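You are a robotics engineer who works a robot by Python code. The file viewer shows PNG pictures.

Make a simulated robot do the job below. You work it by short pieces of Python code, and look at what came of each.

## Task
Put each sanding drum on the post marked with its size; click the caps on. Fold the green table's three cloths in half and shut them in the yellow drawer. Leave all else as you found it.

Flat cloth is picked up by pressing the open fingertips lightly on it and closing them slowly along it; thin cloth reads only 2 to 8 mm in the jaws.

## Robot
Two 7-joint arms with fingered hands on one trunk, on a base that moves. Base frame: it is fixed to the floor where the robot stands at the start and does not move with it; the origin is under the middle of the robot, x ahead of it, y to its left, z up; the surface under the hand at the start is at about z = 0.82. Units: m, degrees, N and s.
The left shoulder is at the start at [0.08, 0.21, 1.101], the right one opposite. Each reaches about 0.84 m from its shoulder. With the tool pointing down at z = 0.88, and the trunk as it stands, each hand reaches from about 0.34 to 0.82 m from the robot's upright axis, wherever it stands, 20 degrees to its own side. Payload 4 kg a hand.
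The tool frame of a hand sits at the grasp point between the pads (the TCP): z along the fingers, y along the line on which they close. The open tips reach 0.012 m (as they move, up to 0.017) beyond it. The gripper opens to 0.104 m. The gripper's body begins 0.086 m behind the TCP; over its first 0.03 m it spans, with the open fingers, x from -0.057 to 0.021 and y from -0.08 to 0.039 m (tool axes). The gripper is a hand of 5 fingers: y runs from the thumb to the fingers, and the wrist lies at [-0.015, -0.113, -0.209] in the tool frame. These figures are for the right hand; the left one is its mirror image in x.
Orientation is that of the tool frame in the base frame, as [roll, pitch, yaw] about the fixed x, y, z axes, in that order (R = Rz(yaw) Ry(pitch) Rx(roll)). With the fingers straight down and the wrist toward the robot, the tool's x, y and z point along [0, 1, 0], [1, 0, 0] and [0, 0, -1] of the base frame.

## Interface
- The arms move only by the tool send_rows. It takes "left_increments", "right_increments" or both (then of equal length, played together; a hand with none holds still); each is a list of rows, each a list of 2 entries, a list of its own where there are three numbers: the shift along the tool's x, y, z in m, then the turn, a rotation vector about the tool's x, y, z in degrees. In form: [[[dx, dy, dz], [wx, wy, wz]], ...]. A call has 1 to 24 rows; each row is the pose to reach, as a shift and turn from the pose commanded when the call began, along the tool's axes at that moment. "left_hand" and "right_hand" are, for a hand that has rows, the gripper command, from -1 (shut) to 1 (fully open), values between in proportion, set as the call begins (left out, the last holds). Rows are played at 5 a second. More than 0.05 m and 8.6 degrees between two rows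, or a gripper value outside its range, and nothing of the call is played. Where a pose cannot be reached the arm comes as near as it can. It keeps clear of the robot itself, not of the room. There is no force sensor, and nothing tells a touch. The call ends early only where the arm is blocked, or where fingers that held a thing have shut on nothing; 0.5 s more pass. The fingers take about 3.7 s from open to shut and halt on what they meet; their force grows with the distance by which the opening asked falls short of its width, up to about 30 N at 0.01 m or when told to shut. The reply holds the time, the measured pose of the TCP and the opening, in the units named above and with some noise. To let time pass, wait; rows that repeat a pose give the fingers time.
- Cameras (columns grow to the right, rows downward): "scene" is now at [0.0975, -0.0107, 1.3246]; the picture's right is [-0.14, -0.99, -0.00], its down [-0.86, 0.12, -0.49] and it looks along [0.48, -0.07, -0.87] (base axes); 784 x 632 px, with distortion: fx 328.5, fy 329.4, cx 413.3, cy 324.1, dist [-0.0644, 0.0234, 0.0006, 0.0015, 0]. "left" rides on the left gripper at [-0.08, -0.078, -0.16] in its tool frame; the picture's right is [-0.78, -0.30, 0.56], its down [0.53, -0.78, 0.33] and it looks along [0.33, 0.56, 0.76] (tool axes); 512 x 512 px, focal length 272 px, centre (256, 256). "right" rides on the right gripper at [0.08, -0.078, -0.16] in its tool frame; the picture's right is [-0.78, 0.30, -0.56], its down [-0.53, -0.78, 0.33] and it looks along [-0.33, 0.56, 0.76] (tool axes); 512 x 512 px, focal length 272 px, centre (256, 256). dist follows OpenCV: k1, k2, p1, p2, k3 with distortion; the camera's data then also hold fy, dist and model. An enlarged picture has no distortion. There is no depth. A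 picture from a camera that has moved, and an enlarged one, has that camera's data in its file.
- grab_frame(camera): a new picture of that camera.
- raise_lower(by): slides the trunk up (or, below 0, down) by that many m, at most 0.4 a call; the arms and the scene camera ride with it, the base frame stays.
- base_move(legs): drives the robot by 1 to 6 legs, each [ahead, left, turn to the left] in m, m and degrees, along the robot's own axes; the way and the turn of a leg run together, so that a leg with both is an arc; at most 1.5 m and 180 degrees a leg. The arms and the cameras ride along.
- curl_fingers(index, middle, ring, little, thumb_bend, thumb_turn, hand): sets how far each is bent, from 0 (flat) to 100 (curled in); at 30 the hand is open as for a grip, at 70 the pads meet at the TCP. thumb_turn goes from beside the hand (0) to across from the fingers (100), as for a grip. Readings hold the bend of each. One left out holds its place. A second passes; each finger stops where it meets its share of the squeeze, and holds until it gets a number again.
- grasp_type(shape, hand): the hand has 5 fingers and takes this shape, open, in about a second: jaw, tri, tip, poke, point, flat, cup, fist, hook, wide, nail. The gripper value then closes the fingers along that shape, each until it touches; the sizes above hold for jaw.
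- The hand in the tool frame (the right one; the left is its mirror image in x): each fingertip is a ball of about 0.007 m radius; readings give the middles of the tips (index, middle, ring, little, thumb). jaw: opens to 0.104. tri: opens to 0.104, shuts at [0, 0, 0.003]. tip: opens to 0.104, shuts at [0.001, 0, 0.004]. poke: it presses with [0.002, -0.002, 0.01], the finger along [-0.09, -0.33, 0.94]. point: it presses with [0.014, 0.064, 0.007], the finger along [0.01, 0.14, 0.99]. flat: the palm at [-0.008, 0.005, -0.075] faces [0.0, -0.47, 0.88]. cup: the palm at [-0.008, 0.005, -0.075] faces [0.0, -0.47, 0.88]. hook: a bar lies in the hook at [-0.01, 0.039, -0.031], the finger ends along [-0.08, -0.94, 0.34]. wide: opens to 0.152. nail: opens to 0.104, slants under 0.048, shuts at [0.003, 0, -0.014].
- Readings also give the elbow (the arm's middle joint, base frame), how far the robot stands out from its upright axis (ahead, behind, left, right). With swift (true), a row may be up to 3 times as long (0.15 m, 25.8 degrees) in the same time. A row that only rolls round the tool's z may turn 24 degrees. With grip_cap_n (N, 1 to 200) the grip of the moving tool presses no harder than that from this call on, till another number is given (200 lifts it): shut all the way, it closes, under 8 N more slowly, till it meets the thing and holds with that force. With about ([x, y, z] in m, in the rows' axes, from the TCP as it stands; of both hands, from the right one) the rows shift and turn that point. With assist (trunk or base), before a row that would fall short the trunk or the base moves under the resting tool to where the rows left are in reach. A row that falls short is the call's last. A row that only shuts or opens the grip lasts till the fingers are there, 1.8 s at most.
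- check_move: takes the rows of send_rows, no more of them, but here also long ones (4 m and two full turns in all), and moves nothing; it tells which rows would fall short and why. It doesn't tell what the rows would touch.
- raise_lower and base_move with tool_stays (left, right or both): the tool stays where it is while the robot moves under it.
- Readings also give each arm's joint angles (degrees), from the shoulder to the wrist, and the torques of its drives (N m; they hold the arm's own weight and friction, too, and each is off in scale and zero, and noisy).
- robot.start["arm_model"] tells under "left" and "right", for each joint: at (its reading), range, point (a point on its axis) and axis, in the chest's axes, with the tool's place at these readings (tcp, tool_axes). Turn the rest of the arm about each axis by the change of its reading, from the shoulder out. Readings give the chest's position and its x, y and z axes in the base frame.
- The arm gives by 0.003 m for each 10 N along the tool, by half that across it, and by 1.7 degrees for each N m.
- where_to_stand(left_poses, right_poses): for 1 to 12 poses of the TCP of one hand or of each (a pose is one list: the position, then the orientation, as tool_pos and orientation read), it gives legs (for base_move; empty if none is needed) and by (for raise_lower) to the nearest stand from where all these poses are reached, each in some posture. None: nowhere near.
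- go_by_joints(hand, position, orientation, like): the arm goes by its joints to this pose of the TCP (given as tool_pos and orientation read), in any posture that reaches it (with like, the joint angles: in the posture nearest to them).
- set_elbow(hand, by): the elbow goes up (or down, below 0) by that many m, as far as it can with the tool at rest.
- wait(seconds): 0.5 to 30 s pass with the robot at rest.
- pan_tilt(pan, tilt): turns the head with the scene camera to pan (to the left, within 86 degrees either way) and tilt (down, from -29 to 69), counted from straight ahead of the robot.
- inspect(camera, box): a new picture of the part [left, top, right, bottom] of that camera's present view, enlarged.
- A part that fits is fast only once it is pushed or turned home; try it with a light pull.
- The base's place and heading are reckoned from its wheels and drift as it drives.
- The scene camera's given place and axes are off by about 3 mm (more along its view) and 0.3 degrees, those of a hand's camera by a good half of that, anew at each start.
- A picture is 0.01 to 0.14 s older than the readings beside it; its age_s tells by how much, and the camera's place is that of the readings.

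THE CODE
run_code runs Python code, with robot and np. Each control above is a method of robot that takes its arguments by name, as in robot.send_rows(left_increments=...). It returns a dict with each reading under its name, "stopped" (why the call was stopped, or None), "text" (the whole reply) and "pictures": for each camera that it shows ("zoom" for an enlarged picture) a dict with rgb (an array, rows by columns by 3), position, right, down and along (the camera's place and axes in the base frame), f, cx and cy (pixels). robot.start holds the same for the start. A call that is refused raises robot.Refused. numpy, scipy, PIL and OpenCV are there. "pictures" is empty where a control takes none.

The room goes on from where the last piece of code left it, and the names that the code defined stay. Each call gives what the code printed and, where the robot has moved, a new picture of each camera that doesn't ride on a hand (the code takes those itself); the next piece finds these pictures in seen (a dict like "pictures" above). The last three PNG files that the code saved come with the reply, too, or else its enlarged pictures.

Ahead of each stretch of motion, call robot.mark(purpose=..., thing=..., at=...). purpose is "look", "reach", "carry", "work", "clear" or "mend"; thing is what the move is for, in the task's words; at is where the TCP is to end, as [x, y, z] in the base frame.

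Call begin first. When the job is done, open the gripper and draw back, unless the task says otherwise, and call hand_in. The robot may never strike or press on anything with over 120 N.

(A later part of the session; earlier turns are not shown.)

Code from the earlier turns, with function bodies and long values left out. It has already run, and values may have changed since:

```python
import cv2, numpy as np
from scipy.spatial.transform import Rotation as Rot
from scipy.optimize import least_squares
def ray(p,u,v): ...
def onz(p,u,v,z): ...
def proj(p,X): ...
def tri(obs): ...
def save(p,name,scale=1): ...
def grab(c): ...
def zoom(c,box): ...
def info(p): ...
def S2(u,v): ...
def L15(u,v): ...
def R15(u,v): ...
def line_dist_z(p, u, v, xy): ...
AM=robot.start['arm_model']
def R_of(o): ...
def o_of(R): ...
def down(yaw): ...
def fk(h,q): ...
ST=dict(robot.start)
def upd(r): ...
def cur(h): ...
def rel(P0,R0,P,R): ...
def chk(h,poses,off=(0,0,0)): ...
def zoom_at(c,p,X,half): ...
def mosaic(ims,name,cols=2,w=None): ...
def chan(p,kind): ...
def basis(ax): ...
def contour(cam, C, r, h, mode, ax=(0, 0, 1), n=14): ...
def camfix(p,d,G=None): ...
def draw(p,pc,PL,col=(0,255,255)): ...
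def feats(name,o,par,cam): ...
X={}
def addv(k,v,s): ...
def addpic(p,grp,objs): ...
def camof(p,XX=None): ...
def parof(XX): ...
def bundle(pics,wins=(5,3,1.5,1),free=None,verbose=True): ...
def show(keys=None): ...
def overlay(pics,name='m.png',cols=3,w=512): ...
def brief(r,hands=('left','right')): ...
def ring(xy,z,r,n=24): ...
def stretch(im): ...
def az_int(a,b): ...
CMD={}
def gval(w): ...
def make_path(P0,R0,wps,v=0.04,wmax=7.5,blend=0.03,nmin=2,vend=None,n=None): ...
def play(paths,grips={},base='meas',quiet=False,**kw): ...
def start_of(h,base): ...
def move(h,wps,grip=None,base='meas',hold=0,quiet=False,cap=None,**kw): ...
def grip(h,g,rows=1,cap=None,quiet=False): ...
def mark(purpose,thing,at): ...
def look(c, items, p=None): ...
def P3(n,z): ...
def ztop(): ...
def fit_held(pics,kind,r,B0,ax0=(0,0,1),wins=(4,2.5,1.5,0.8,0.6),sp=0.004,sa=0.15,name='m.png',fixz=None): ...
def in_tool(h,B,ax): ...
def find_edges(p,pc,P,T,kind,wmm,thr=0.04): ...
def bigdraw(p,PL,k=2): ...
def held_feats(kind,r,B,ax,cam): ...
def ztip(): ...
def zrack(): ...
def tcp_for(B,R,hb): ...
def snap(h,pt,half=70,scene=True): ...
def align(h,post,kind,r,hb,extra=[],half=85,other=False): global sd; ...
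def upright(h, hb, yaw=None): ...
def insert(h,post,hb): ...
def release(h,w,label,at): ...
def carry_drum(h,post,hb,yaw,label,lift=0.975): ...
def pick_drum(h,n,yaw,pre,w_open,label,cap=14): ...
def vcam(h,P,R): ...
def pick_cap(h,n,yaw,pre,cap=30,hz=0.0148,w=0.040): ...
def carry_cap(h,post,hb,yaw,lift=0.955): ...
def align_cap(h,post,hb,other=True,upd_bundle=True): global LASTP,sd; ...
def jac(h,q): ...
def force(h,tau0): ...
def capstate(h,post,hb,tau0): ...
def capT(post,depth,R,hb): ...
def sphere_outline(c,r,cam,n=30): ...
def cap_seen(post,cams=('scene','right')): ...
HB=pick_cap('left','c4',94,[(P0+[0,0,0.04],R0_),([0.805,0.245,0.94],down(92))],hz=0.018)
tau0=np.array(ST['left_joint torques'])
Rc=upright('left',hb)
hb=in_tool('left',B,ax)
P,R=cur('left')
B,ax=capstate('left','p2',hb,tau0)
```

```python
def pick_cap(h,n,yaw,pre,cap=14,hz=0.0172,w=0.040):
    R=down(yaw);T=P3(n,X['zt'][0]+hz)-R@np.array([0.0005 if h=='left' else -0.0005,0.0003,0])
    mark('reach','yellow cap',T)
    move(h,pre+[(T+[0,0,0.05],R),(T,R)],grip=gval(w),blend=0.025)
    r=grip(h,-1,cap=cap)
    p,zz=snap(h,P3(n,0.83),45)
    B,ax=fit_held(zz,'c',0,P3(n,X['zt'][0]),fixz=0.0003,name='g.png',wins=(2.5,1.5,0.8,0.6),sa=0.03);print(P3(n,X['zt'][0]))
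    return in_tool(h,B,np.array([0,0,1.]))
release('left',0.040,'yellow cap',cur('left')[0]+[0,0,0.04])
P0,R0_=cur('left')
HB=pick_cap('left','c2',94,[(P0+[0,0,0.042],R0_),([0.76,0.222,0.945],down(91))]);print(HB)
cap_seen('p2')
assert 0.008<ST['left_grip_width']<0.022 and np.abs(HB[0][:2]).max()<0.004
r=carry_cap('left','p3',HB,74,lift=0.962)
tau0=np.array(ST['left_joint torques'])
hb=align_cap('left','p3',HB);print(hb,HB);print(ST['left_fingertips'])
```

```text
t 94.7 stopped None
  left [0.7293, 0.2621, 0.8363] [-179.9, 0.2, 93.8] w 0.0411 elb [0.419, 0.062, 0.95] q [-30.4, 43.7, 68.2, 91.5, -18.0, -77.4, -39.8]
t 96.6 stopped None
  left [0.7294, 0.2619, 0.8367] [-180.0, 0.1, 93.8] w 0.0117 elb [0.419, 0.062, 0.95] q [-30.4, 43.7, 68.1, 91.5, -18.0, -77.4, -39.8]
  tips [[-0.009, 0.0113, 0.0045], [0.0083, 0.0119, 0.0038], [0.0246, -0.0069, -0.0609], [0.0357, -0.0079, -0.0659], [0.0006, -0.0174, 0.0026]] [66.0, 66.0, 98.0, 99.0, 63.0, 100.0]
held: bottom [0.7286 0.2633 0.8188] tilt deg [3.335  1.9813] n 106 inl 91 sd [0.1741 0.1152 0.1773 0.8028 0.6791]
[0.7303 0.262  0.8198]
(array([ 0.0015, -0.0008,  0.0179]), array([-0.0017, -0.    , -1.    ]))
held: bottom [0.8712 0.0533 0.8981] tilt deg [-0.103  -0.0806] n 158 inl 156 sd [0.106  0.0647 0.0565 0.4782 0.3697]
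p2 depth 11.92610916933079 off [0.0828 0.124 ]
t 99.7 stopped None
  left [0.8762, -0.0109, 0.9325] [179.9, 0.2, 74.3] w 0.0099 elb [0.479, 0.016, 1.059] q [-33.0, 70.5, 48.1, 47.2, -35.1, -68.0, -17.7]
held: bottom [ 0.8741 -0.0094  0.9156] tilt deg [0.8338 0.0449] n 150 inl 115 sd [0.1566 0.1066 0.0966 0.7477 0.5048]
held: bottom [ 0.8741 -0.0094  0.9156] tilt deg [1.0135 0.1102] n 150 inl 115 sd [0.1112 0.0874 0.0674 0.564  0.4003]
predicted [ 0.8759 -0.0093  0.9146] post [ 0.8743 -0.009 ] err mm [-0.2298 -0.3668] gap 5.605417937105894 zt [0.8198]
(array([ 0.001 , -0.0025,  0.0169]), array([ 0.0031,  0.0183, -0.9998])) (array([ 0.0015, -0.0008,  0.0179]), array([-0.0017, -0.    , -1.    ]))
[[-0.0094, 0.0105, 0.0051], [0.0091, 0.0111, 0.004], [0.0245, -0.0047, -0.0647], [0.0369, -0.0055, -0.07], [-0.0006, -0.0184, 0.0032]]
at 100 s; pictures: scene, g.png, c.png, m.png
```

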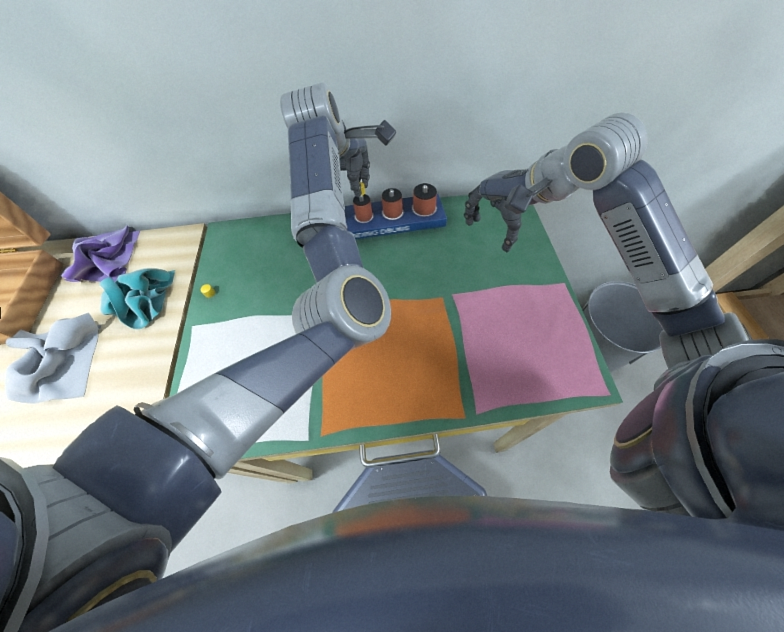

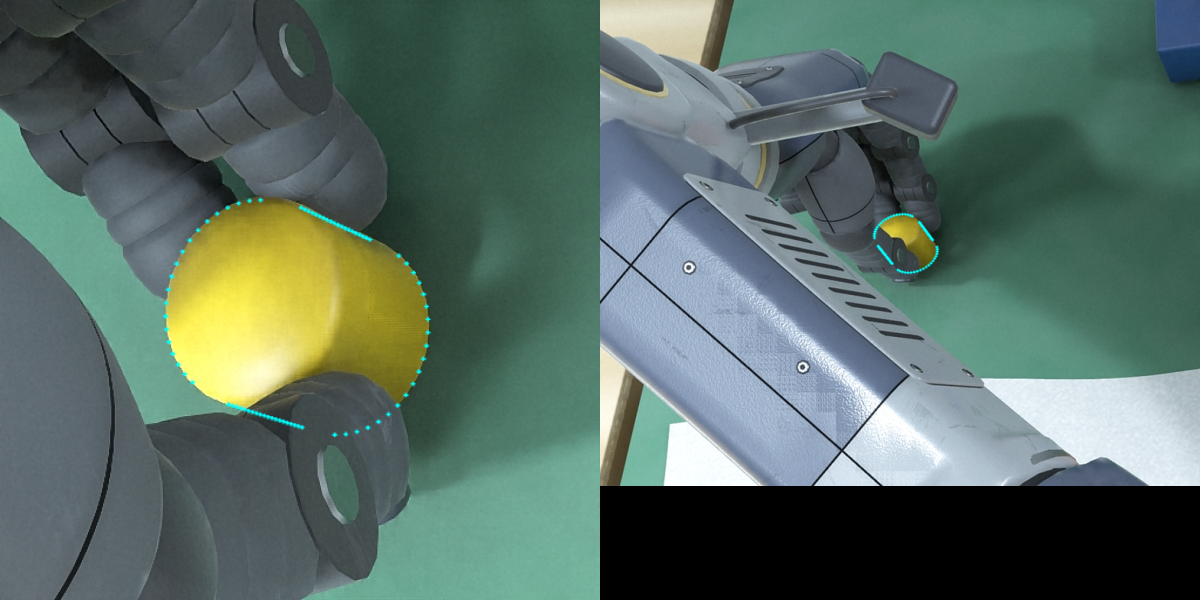

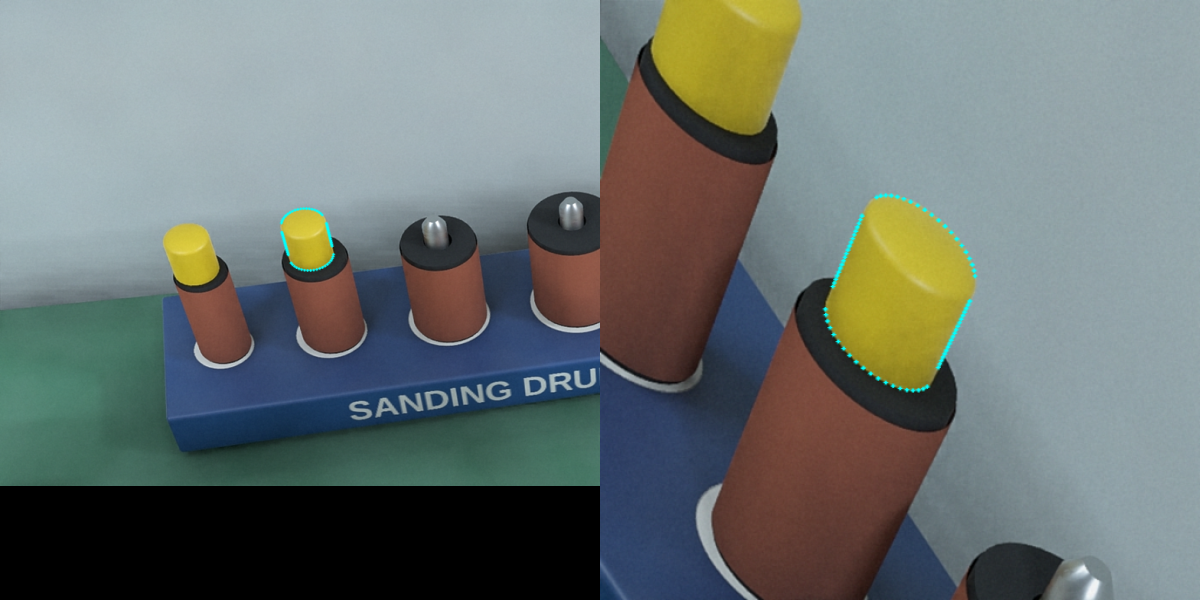

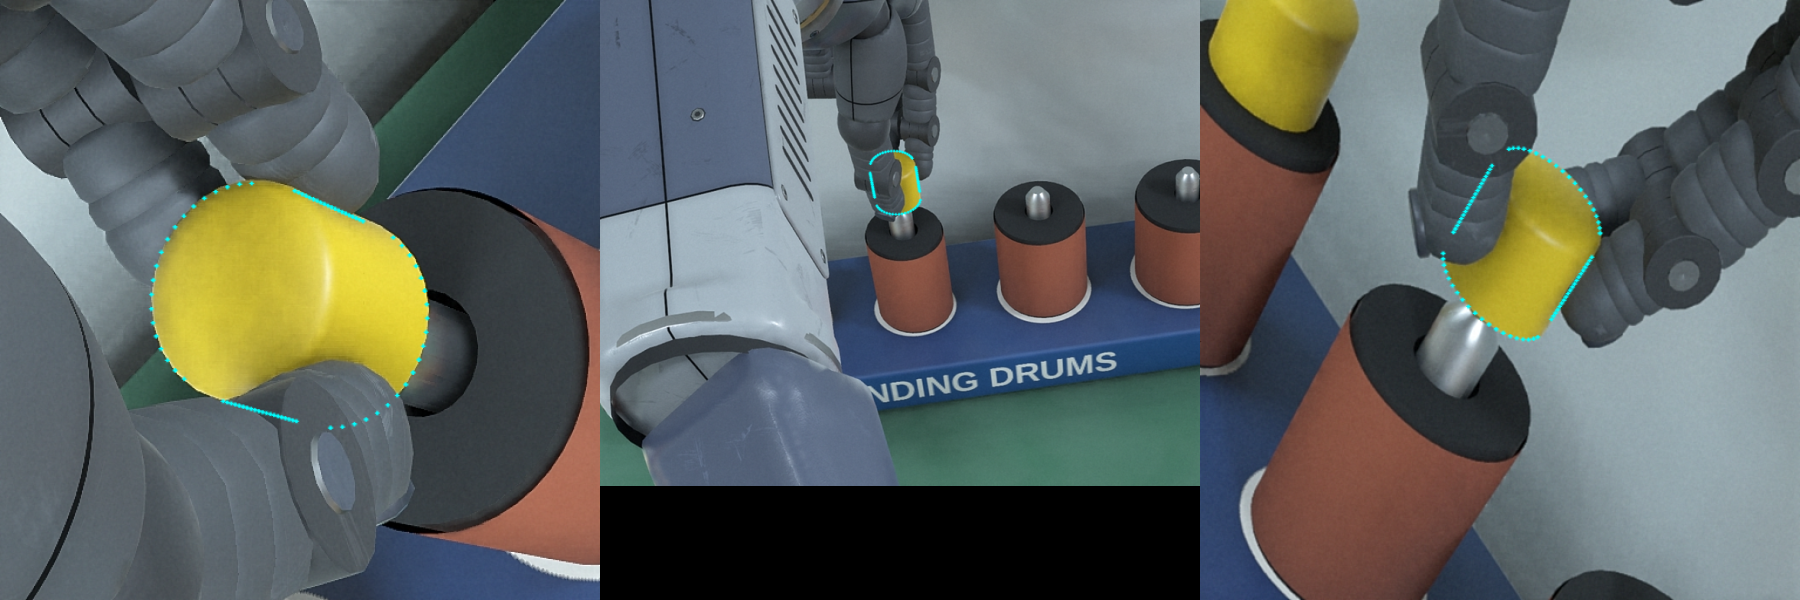

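```python
def press_cap(h,post,hb,over=0.021):
    global Rc
    Rc=upright(h,hb)
    mark('work','yellow cap',capT(post,0.012,Rc,hb))
    move(h,[(capT(post,-0.001,Rc,hb),Rc),(capT(post,0.009,Rc,hb),Rc)],v=0.006,wmax=2.5,blend=0.001,quiet=True)
    move(h,[(capT(post,over,Rc,hb),Rc)],base='cmd',n=5,cap=28,grip=-1)
    return capstate(h,post,hb,tau0)
B,ax=press_cap('left','p3',hb)
```

```text
t 102.3 stopped None
  left [0.877, -0.0052, 0.9124] [178.8, -0.5, 74.7] w 0.0073 elb [0.474, 0.019, 1.046] q [-33.1, 67.8, 48.2, 47.5, -34.1, -64.7, -17.9]
  cmd-meas mm [-0.8698 -5.3658 -6.4736] F [  2.8  -7.3 -10.6] pred depth 14.526273528803312 tips [[-0.0092, 0.0132, 0.0051], [0.0076, 0.0079, 0.0031], [-0.0043, -0.017, 0.0026]]
held: bottom [ 0.8742 -0.0089  0.8984] tilt deg [-0.4576 -0.1559] n 151 inl 111 sd [0.1293 0.0655 0.0702 0.5635 0.3186]
  seen depth 11.528804181102693 off [-0.1433  0.1067] in tool [-0.0044 -0.002   0.0139]
at 102 s; pictures: scene, m.png
```

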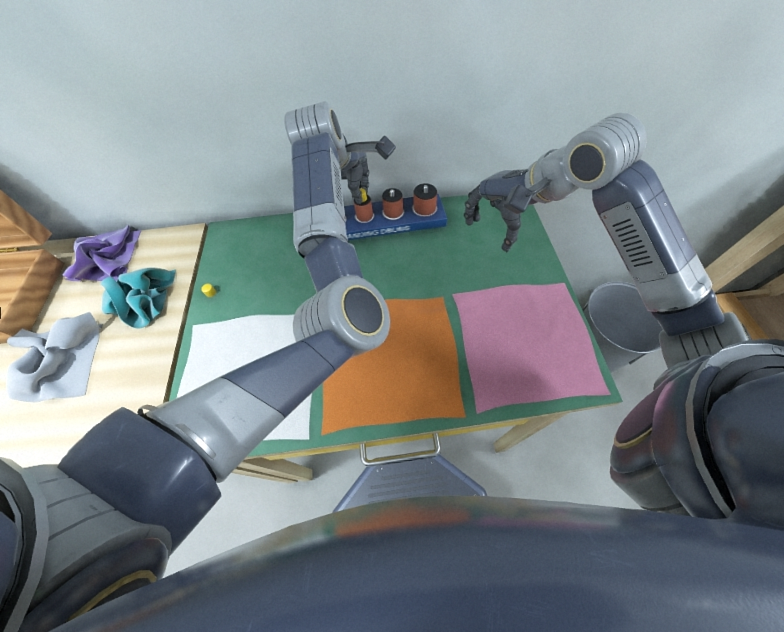

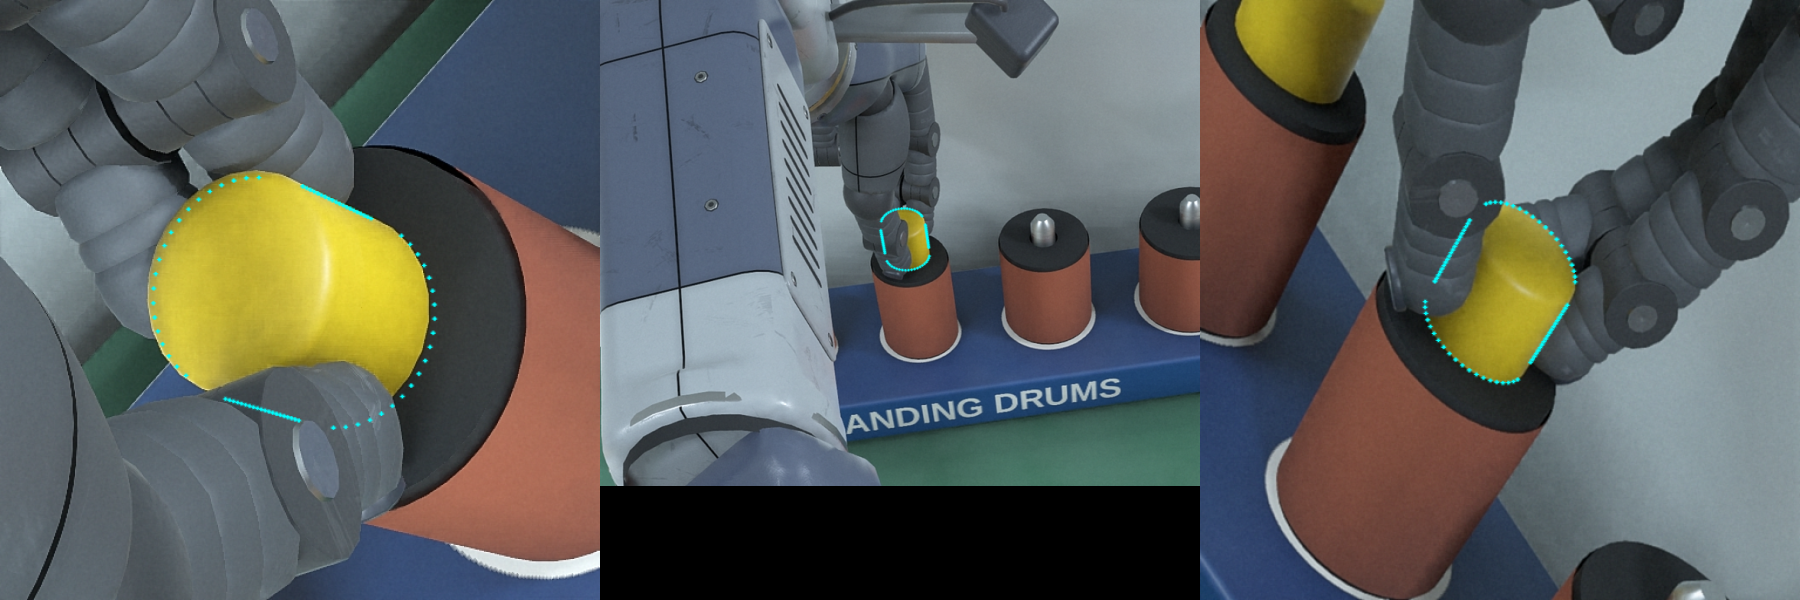

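```python
hb=in_tool('left',B,ax);P,R=cur('left')
r=move('left',[(P+[0,-0.0025,0.003],CMD['left'][1])],base='cmd',n=3,cap=18)
B,ax=capstate('left','p3',hb,tau0)
```

```text
t 103.4 stopped None
  left [0.8762, -0.0073, 0.9128] [179.3, -0.5, 74.3] w 0.0086 elb [0.475, 0.018, 1.047] q [-33.1, 68.0, 48.0, 47.8, -34.0, -65.6, -18.2]
  cmd-meas mm [ 0.8 -0.4  2.6] F [ 2.2 -0.9  2.8] pred depth 11.112962609223898 tips [[-0.0127, 0.0102, 0.0038], [0.0089, 0.0094, 0.0025], [0.0, -0.0163, 0.003]]
held: bottom [ 0.8742 -0.009   0.8984] tilt deg [0.4162 0.1452] n 157 inl 122 sd [0.1182 0.0705 0.0753 0.5968 0.3653]
  seen depth 11.555344075625861 off [-0.1475 -0.0032] in tool [-0.0023 -0.0017  0.0143]
at 103 s; pictures: scene, m.png
```

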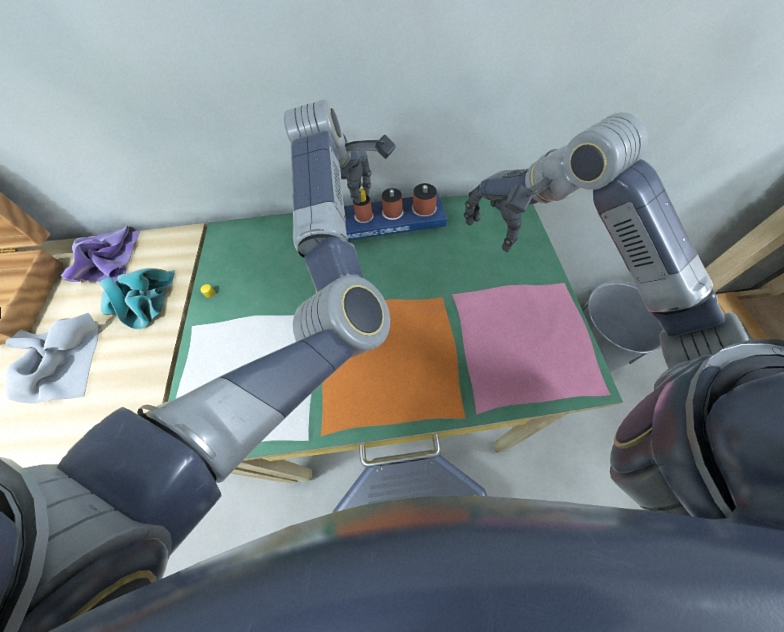

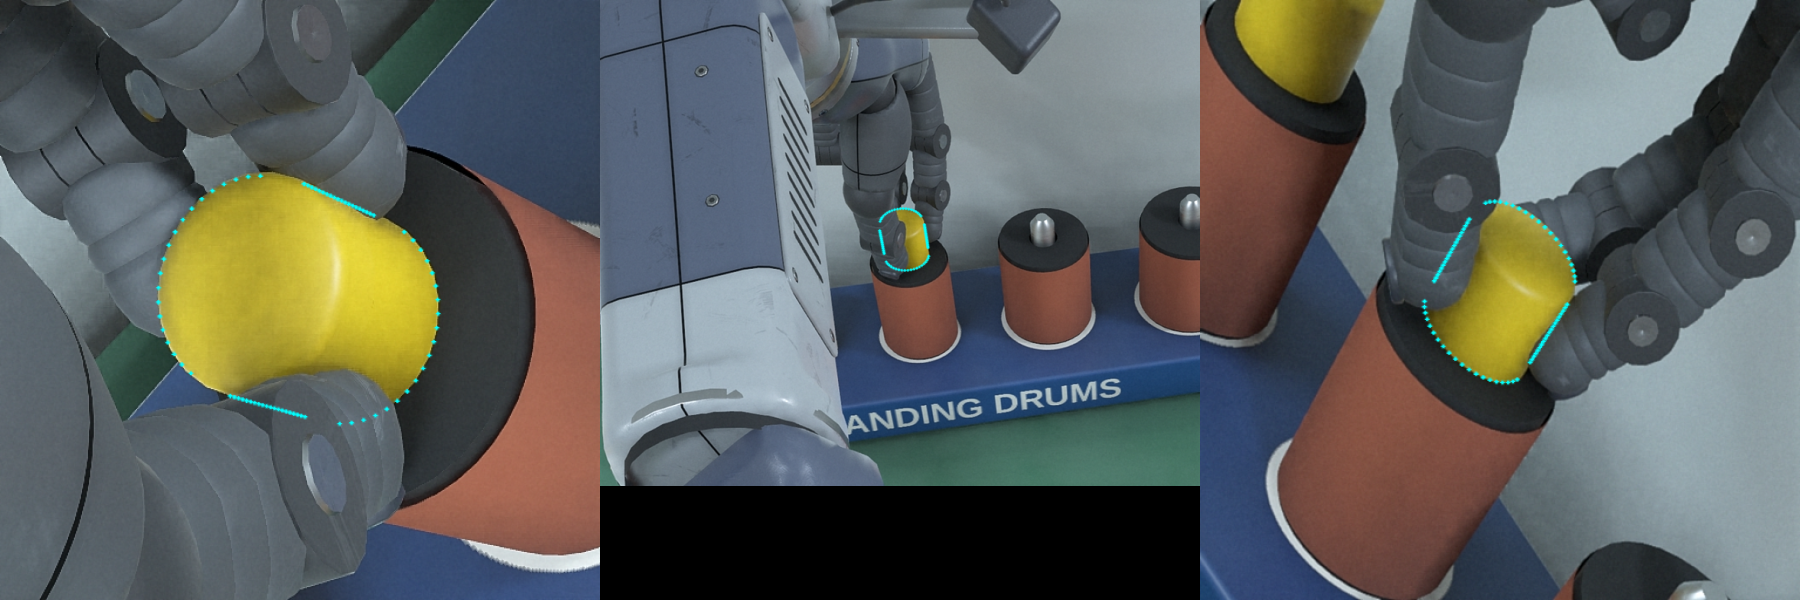

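```python
release('left',0.040,'yellow cap',cur('left')[0]+[0,0,0.04])
P0,R0_=cur('left')
HB=pick_cap('left','c3',100,[(P0+[0,0,0.045],R0_),([0.75,0.28,0.945],down(96))],hz=0.018);print(HB)
cap_seen('p3')
assert 0.008<ST['left_grip_width']<0.022 and np.abs(HB[0][:2]).max()<0.004
r=carry_cap('left','p4',HB,69,lift=0.962)
tau0=np.array(ST['left_joint torques'])
hb=align_cap('left','p4',HB);print(hb,HB);print(ST['left_fingertips'])
```

```text
t 108.5 stopped None
  left [0.7229, 0.3403, 0.8366] [180.0, 0.3, 99.7] w 0.0403 elb [0.45, 0.096, 0.959] q [-18.4, 46.4, 67.9, 87.8, -17.9, -77.5, -44.2]
t 110.4 stopped None
  left [0.723, 0.3403, 0.8371] [180.0, 0.2, 99.7] w 0.012 elb [0.45, 0.096, 0.959] q [-18.4, 46.5, 67.9, 87.9, -17.9, -77.5, -44.2]
  tips [[-0.0088, 0.0109, 0.0043], [0.0091, 0.0108, 0.0029], [0.0251, -0.0073, -0.0604], [0.037, -0.0069, -0.0659], [0.0013, -0.0162, 0.0031]] [66.0, 67.0, 98.0, 99.0, 63.0, 100.0]
held: bottom [0.7223 0.3415 0.8186] tilt deg [0.6241 0.3372] n 108 inl 94 sd [0.1462 0.1109 0.1693 0.6346 0.529 ]
[0.7229 0.34   0.8198]
(array([ 0.0014, -0.0005,  0.0185]), array([-0.0035,  0.    , -1.    ]))
held: bottom [ 0.8741 -0.009   0.8983] tilt deg [ 0.284  -0.1763] n 160 inl 160 sd [0.1324 0.0698 0.0634 0.5258 0.3578]
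p3 depth 11.712897967661174 off [-0.21    0.0472]
t 114.0 stopped None
  left [0.88, -0.0799, 0.9323] [-179.9, 0.0, 69.2] w 0.0101 elb [0.484, 0.009, 1.08] q [-33.7, 75.0, 46.0, 34.5, -37.1, -63.2, -12.7]
held: bottom [ 0.8781 -0.0785  0.915 ] tilt deg [-0.9676 -1.7127] n 152 inl 135 sd [0.1633 0.0989 0.111  0.745  0.4748]
held: bottom [ 0.8781 -0.0785  0.915 ] tilt deg [-1.153  -1.7984] n 151 inl 134 sd [0.1138 0.0705 0.0818 0.5356 0.3276]
predicted [ 0.88   -0.0784  0.9138] post [ 0.8779 -0.0777] err mm [ 0.2376 -0.8209] gap 5.0273828021364375 zt [0.8198]
(array([ 0.0006, -0.0022,  0.0173]), array([-0.0365, -0.0094, -0.9993])) (array([ 0.0014, -0.0005,  0.0185]), array([-0.0035,  0.    , -1.    ]))
[[-0.0079, 0.0102, 0.0048], [0.008, 0.0105, 0.0036], [0.0256, -0.0062, -0.065], [0.0368, -0.0061, -0.0696], [-0.0001, -0.0175, 0.0029]]
at 114 s; pictures: scene, g.png, c.png, m.png
```

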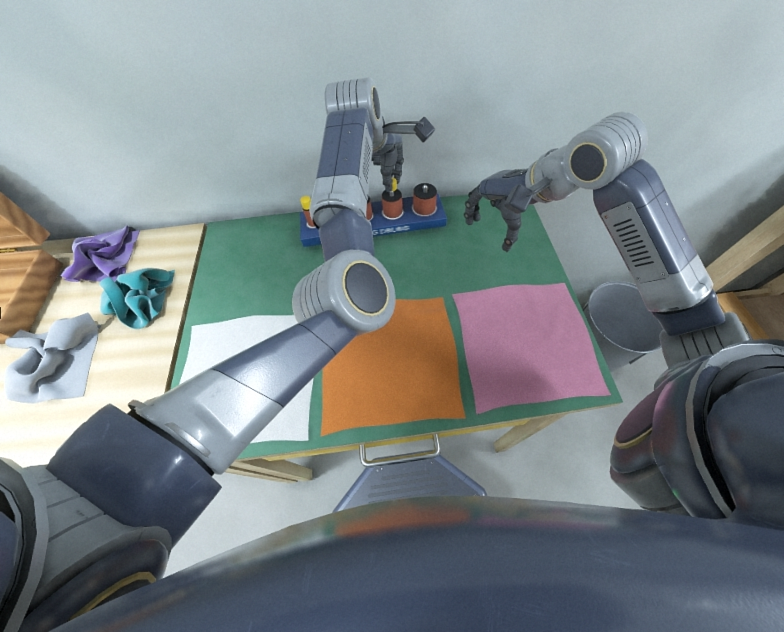

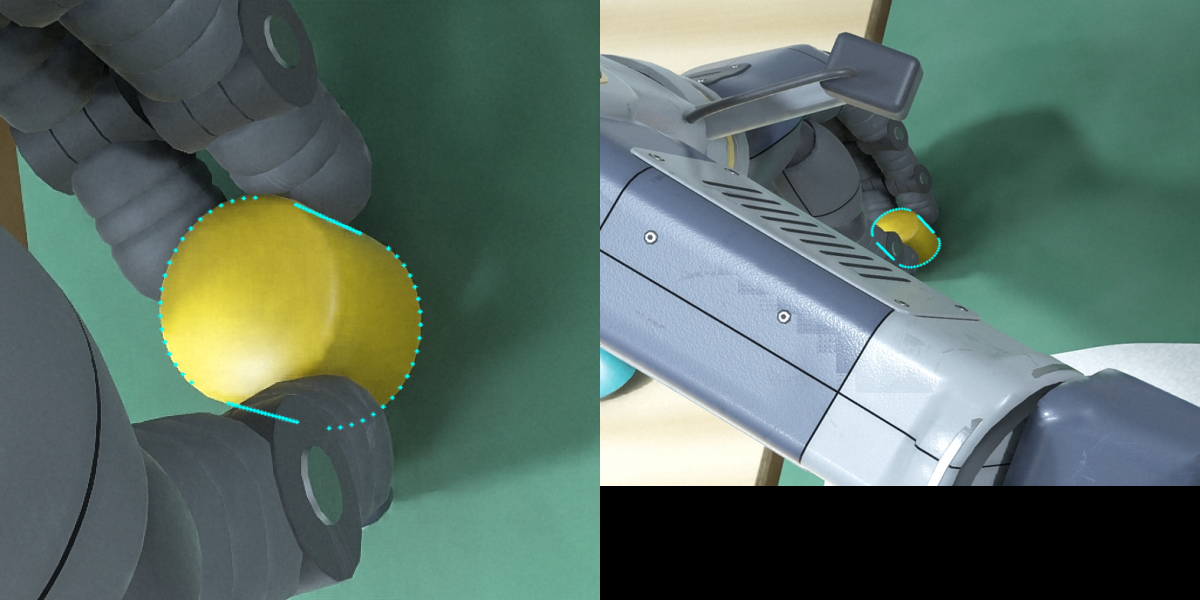

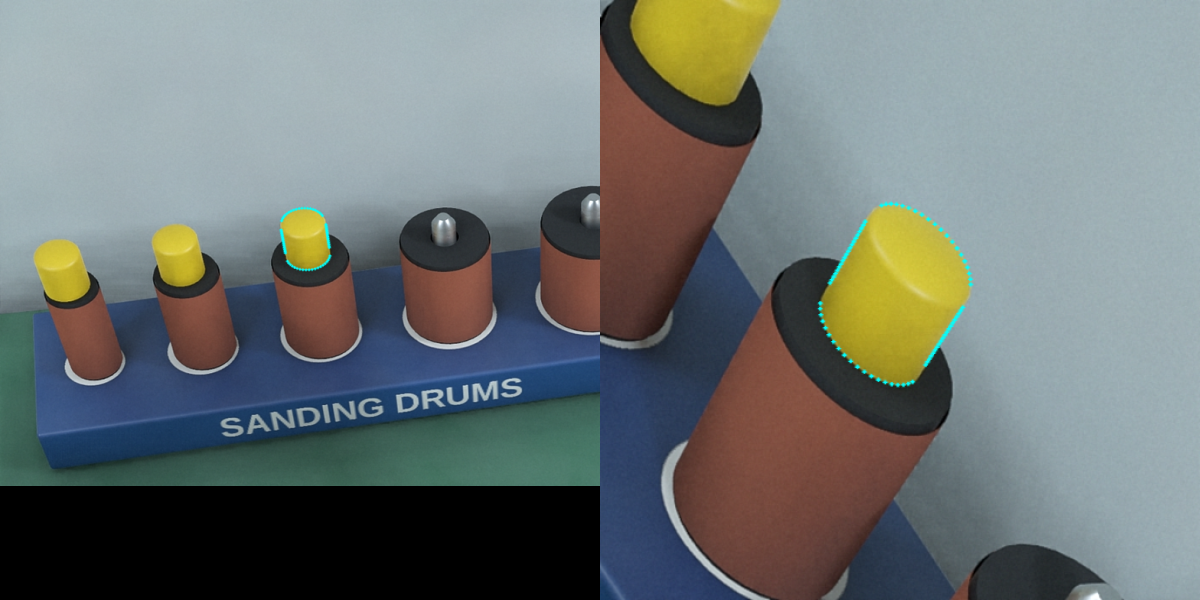

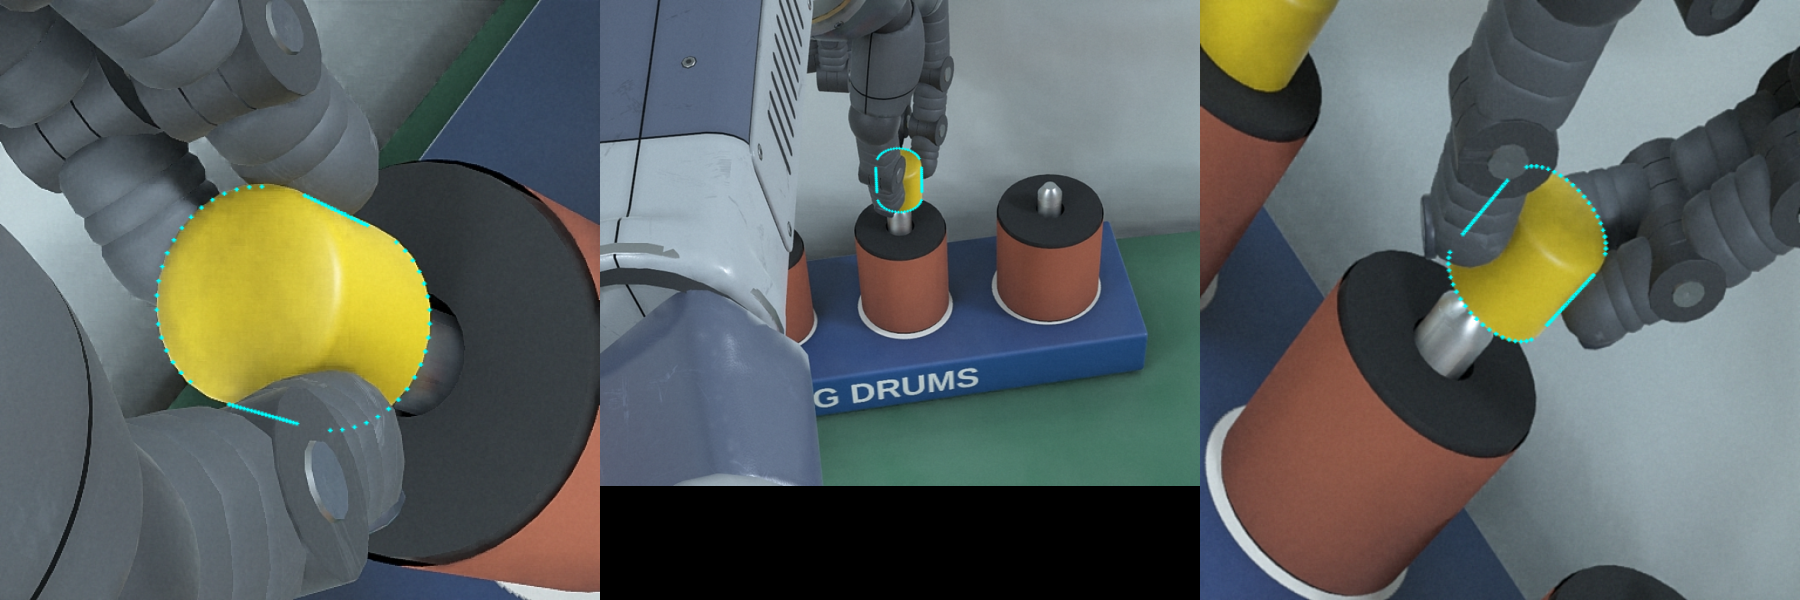

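```python
B,ax=press_cap('left','p4',hb,over=0.022)
def pull_cap(h,post,B,ax):
    hb=in_tool(h,B,ax);P,R=cur(h);lat=(CMD[h][0]-P)*[0.45,0.45,0]
    move(h,[(P+lat+[0,0,0.003],CMD[h][1])],base='cmd',n=3,cap=18)
    return capstate(h,post,hb,tau0)
if ztip()-B[2]>0.0113: B,ax=pull_cap('left','p4',B,ax)
```

```text
t 116.6 stopped None
  left [0.8818, -0.075, 0.9126] [-179.9, 2.0, 69.5] w 0.0075 elb [0.487, 0.017, 1.074] q [-32.1, 73.7, 47.0, 32.6, -35.1, -60.9, -13.1]
  cmd-meas mm [-1.6896 -3.5363 -7.3333] F [-0.7 -3.3 -9.6] pred depth 14.684420164484235 tips [[-0.0082, 0.0122, 0.005], [0.0061, 0.0098, 0.0027], [-0.0027, -0.0174, 0.0029]]
held: bottom [ 0.8781 -0.0779  0.8982] tilt deg [0.0679 0.145 ] n 152 inl 143 sd [0.1009 0.0543 0.0698 0.5077 0.3097]
  seen depth 11.758104394192559 off [ 0.1678 -0.1722] in tool [-0.0035 -0.0025  0.0145]
t 117.7 stopped None
  left [0.8797, -0.0767, 0.9138] [-179.3, 2.2, 69.1] w 0.0073 elb [0.486, 0.016, 1.074] q [-32.3, 73.8, 47.0, 33.3, -34.8, -62.1, -13.6]
  cmd-meas mm [1.3397 0.1087 1.8   ] F [3.  0.4 3. ] pred depth 10.517051069115935 tips [[-0.0102, 0.012, 0.0055], [0.0099, 0.0088, 0.0026], [0.0008, -0.0155, 0.0028]]
held: bottom [ 0.8779 -0.0778  0.8981] tilt deg [0.2084 0.2124] n 156 inl 149 sd [0.0982 0.0574 0.0705 0.5151 0.3168]
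  seen depth 11.844812554552275 off [ 0.025  -0.1327] in tool [-0.0011 -0.0011  0.0157]
at 118 s; pictures: scene, m.png
```

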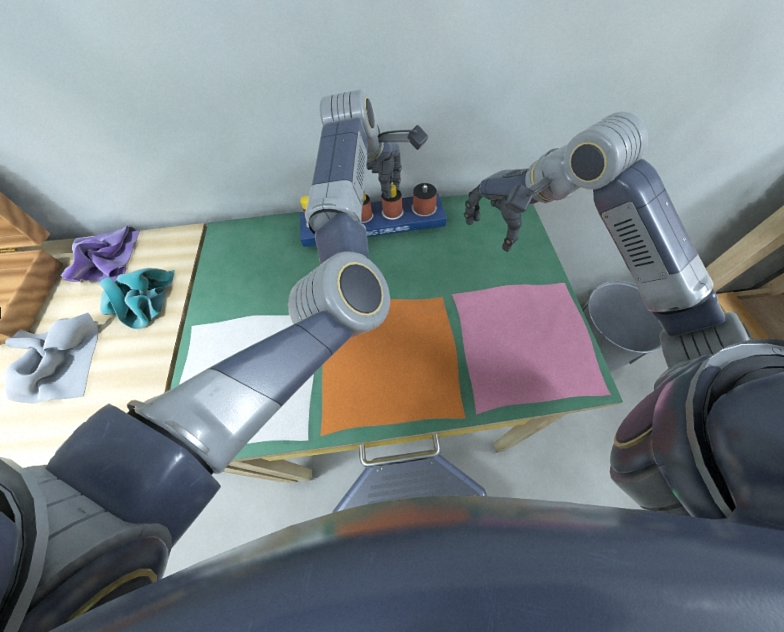

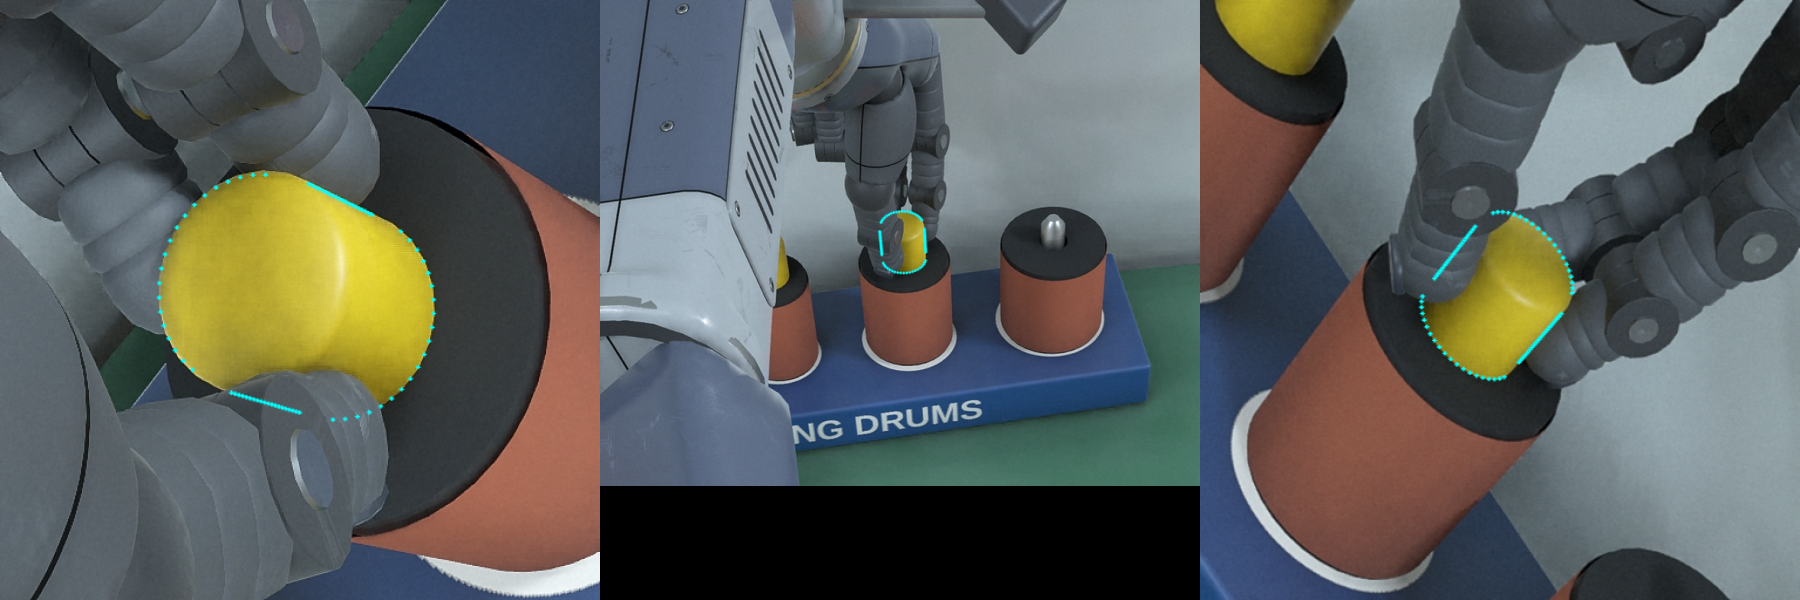

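```python
release('left',0.040,'yellow cap',[0.69,0.31,0.96])
P0,R0_=cur('left')
move('left',[(P0+[0,0,0.048],R0_),([0.69,0.31,0.96],down(84))],blend=0.025)
cap_seen('p4')
print(chk('right',[(P3('c1',0.89),down(120)),(P3('c1',0.837),down(120)),([0.7,0.06,0.96],down(120)),(P3('p5',0.93),down(97))])['text'])
```

```text
t 122.6 stopped None
  left [0.6891, 0.3108, 0.9584] [179.7, 0.4, 83.9] w 0.04 elb [0.494, 0.096, 1.01] q [-15.3, 59.5, 60.9, 99.5, -22.9, -104.7, -59.2]
held: bottom [ 0.878  -0.0777  0.8981] tilt deg [-0.2095  0.1482] n 160 inl 126 sd [0.1719 0.0737 0.0841 0.6213 0.3526]
p4 depth 11.879866819241581 off [ 0.1301 -0.0206]
every row is in reach
right fingertips at the last pose, as now bent (base frame): [[0.922, -0.14, 0.925], [0.924, -0.158, 0.925], [0.878, -0.18, 0.985], [0.878, -0.192, 0.991], [0.839, -0.159, 0.926]]
at 123 s; pictures: scene, c.png
```

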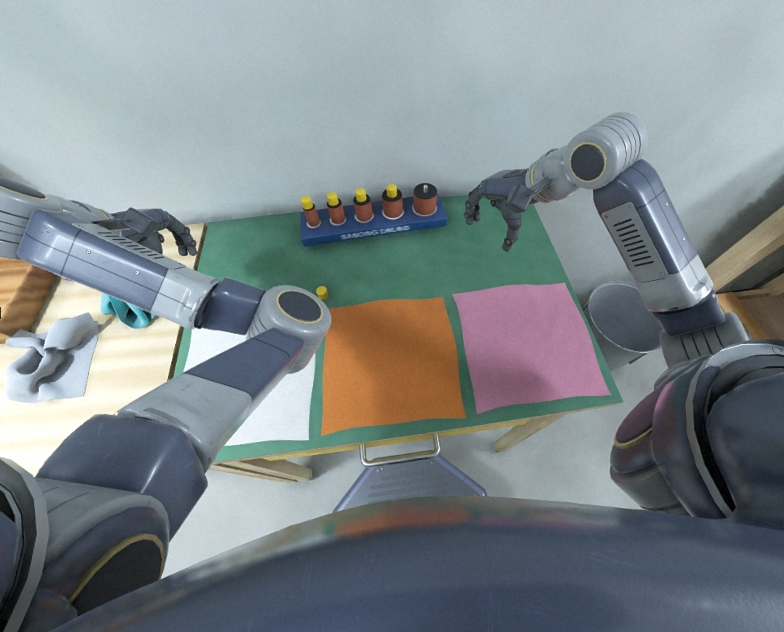

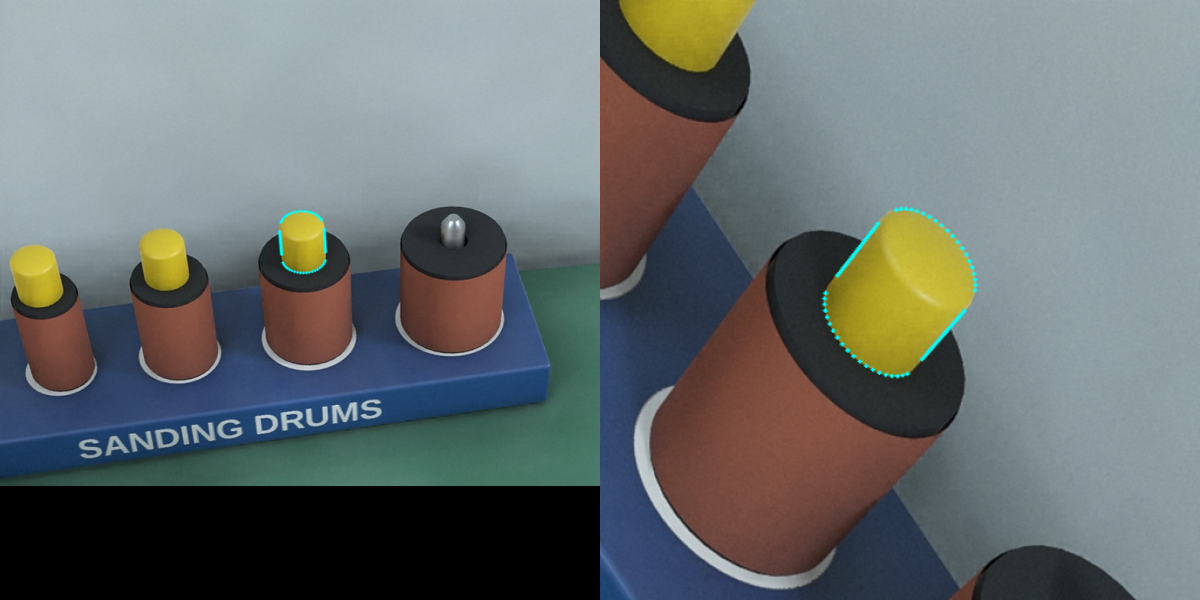

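```python
def chest(): return np.array(ST['chest position']),np.array(ST['chest axes']).T
def fkw(h,q,ch=None):
    c,A=ch or chest();P,R,pts=fk(h,q);return c+A@P,A@R,c+pts@A.T
def ik(h,P,R,q0,ch=None,wq=0.0003):
    rg=np.array(AM[h]['range'],float);q0=np.clip(np.array(q0,float),rg[:,0]+1,rg[:,1]-1)
    def f(q):
        p,r,_=fkw(h,q,ch);return np.r_[(p-P)*10,Rot.from_matrix(r.T@R).as_rotvec(),wq*(q-q0)]
    s=least_squares(f,q0,bounds=(rg[:,0]+0.5,rg[:,1]-0.5));return s.x,np.linalg.norm(s.fun[:6])
qr=ST['right_joint angles'];print(fkw('right',qr)[0],fkw('left',qr)[0],o_of(fkw('left',qr)[1]),fkw('left',qr)[2][3])
q0=np.array(ST['left_joint angles'])
for tgt,yaw in (([0.66,0.25,0.97],78),([0.69,0.31,0.96],84)):
    q1,e=ik('left',np.array(tgt),down(yaw),[50,58,-61,103,48,-84,22]);print(q1,e)
    for t in np.linspace(0,1,7):
        p,r,pts=fkw('left',q0+(q1-q0)*t);print('  ',p,o_of(r).round(),pts[3],pts[5])
```

```text
[ 0.6782 -0.2378  0.9617] [0.6786 0.1789 0.9614] [179.7425   0.1602  60.1247] [0.3837 0.3967 1.005 ]
[ 64.5478  56.8813 -59.5536 109.0548  53.7657 -89.2625  11.601 ] 0.00011480238663461082
   [0.6876 0.3118 0.9589] [180.   0.  84.] [0.4951 0.097  1.0098] [0.575  0.3403 1.1672]
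   [0.72   0.3565 1.0568] [165.  -7.  91.] [0.5041 0.159  1.0032] [0.5578 0.3473 1.2313]
   [0.734  0.3624 1.1301] [155. -13.  93.] [0.4983 0.2221 0.9982] [0.5447 0.3357 1.2727]
   [0.74   0.3395 1.1575] [152. -17.  90.] [0.4776 0.2824 0.9952] [0.5413 0.3152 1.2872]
   [0.7371 0.3058 1.1313] [156. -17.  85.] [0.4435 0.3358 0.9943] [0.5464 0.2966 1.2741]
   [0.7144 0.2754 1.0609] [166. -11.  79.] [0.3984 0.3791 0.9954] [0.5531 0.2871 1.2362]
   [0.66 0.25 0.97] [-180.   -0.   78.] [0.3455 0.4101 0.998 ] [0.5522 0.2883 1.1792]
[ 65.9364  57.8999 -57.9379  99.0946  52.6649 -85.1418   7.0451] 0.00015145243128154596
   [0.6876 0.3118 0.9589] [180.   0.  84.] [0.4951 0.097  1.0098] [0.575  0.3403 1.1672]
   [0.7246 0.3588 1.0518] [166.  -8.  90.] [0.5047 0.1599 1.004 ] [0.5647 0.3507 1.2285]
   [0.743  0.3717 1.1208] [157. -13.  92.] [0.499  0.2242 0.9997] [0.5578 0.345  1.2686]
   [0.7531 0.3597 1.1459] [154. -17.  91.] [0.4779 0.2855 0.9974] [0.5598 0.3325 1.2828]
   [0.7543 0.3393 1.1201] [158. -16.  86.] [0.4428 0.3398 0.9971] [0.5691 0.3232 1.2694]
   [0.7368 0.3226 1.0514] [167. -11.  83.] [0.3961 0.3837 0.9988] [0.5788 0.3241 1.23  ]
   [0.69 0.31 0.96] [-180.   -0.   84.] [0.3414 0.4146 1.002 ] [0.5787 0.3368 1.1692]
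at 123 s; pictures: none, as the robot has not moved
```

```python
q1,e=ik('left',np.array([0.67,0.27,0.97]),down(80),[40,58,-61,103,40,-88,28]);print(q1,e)
mark('clear','yellow cap',[0.67,0.27,0.97])
try:
    r=robot.go_by_joints(hand='left',position=[0.67,0.27,0.97],orientation=[180,0,80],like=[float(a) for a in q1]);brief(r);CMD.pop('left',None)
except robot.Refused as e: print('refused',e)
```

```text
[ 62.8075  54.7271 -54.8329 105.9077  51.2125 -91.0318   8.0889] 0.00022231833150063374
t 126.8 stopped None
  left [0.67, 0.2701, 0.9699] [179.8, -0.1, 80.1] w 0.04 elb [0.35, 0.393, 0.981] q [61.7, 53.0, -52.6, 106.4, 49.7, -92.5, 7.0]
  right [0.6797, -0.2385, 0.9603] [179.9, -0.2, 119.8] w 0.0707 elb [0.382, -0.456, 1.005] q [55.3, 58.4, -61.2, 103.7, 60.0, -84.3, 1.8]
at 127 s; pictures: scene
```

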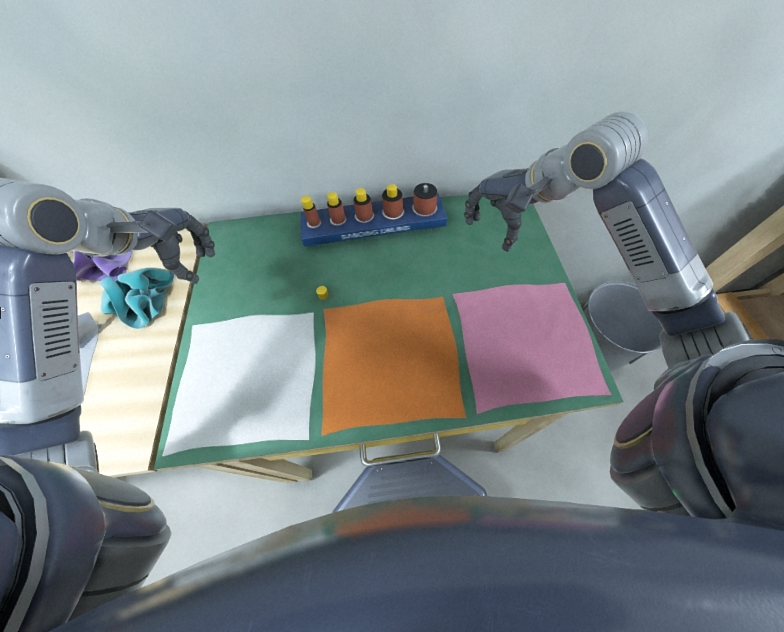

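```python
Sc=grab('scene');CL1={}
for n,pt in dict(white=[0.52,0.24,0.82],orange=[0.52,-0.03,0.82],pink=[0.52,-0.29,0.82]).items():
    z=zoom_at('scene',Sc,pt,92);z['grp']='x';z['ep']=1;CL1[n]=z
mosaic(list(CL1.values()),'cl.png',3,600)
HB=pick_cap('right','c1',122,[([0.68,0.04,0.93],down(122))],hz=0.018);print(HB)
assert 0.008<ST['right_grip_width']<0.022 and np.abs(HB[0][:2]).max()<0.004
r=carry_cap('right','p5',HB,98,lift=0.962)
tau0=np.array(ST['right_joint torques'])
hb=align_cap('right','p5',HB);print(hb,HB);print(ST['right_fingertips'])
```

```text
t 130.1 stopped None
  right [0.6797, 0.0931, 0.837] [-179.7, -0.2, 122.1] w 0.0385 elb [0.5, -0.264, 1.001] q [1.2, 56.4, -73.2, 77.8, 30.4, -67.6, 40.5]
t 131.8 stopped None
  right [0.6796, 0.0931, 0.8369] [-179.7, -0.2, 122.1] w 0.0156 elb [0.5, -0.264, 1.0] q [1.2, 56.4, -73.2, 77.8, 30.4, -67.6, 40.5]
  tips [[0.0094, 0.0136, 0.0043], [-0.0093, 0.0147, 0.0039], [-0.0249, -0.0067, -0.0606], [-0.0357, -0.0071, -0.0654], [-0.0009, -0.0147, 0.0022]] [65.0, 64.0, 98.0, 99.0, 65.0, 100.0]
held: bottom [0.6824 0.0937 0.8219] tilt deg [-0.2913  1.4224] n 85 inl 80 sd [0.1972 0.0738 0.1497 0.9197 0.3606]
[0.6805 0.0935 0.8198]
(array([-0.001 ,  0.0027,  0.015 ]), array([ 0.0035, -0.0052, -1.    ]))
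t 134.9 stopped None
  right [0.8785, -0.1537, 0.9317] [-179.9, 0.0, 98.0] w 0.0151 elb [0.518, -0.338, 1.066] q [16.9, 71.5, -58.6, 54.6, 42.9, -67.9, 21.7]
held: bottom [ 0.8812 -0.1542  0.9157] tilt deg [0.0153 0.7187] n 97 inl 75 sd [0.2566 0.1358 0.2319 0.9853 0.744 ]
held: bottom [ 0.8812 -0.1542  0.9156] tilt deg [0.4693 0.4383] n 97 inl 76 sd [0.2037 0.1141 0.163  0.8759 0.6247]
predicted [ 0.8813 -0.1543  0.9167] post [ 0.8816 -0.1537] err mm [-0.3726 -0.5674] gap 5.428531993821095 zt [0.8199]
(array([-0.0009,  0.0027,  0.0161]), array([ 0.0064,  0.0074, -1.    ])) (array([-0.001 ,  0.0027,  0.015 ]), array([ 0.0035, -0.0052, -1.    ]))
[[0.009, 0.0136, 0.0034], [-0.0088, 0.0148, 0.0029], [-0.0256, -0.0039, -0.0648], [-0.037, -0.0062, -0.0698], [0.0005, -0.0142, 0.0031]]
at 135 s; pictures: scene, cl.png, g.png, m.png
```

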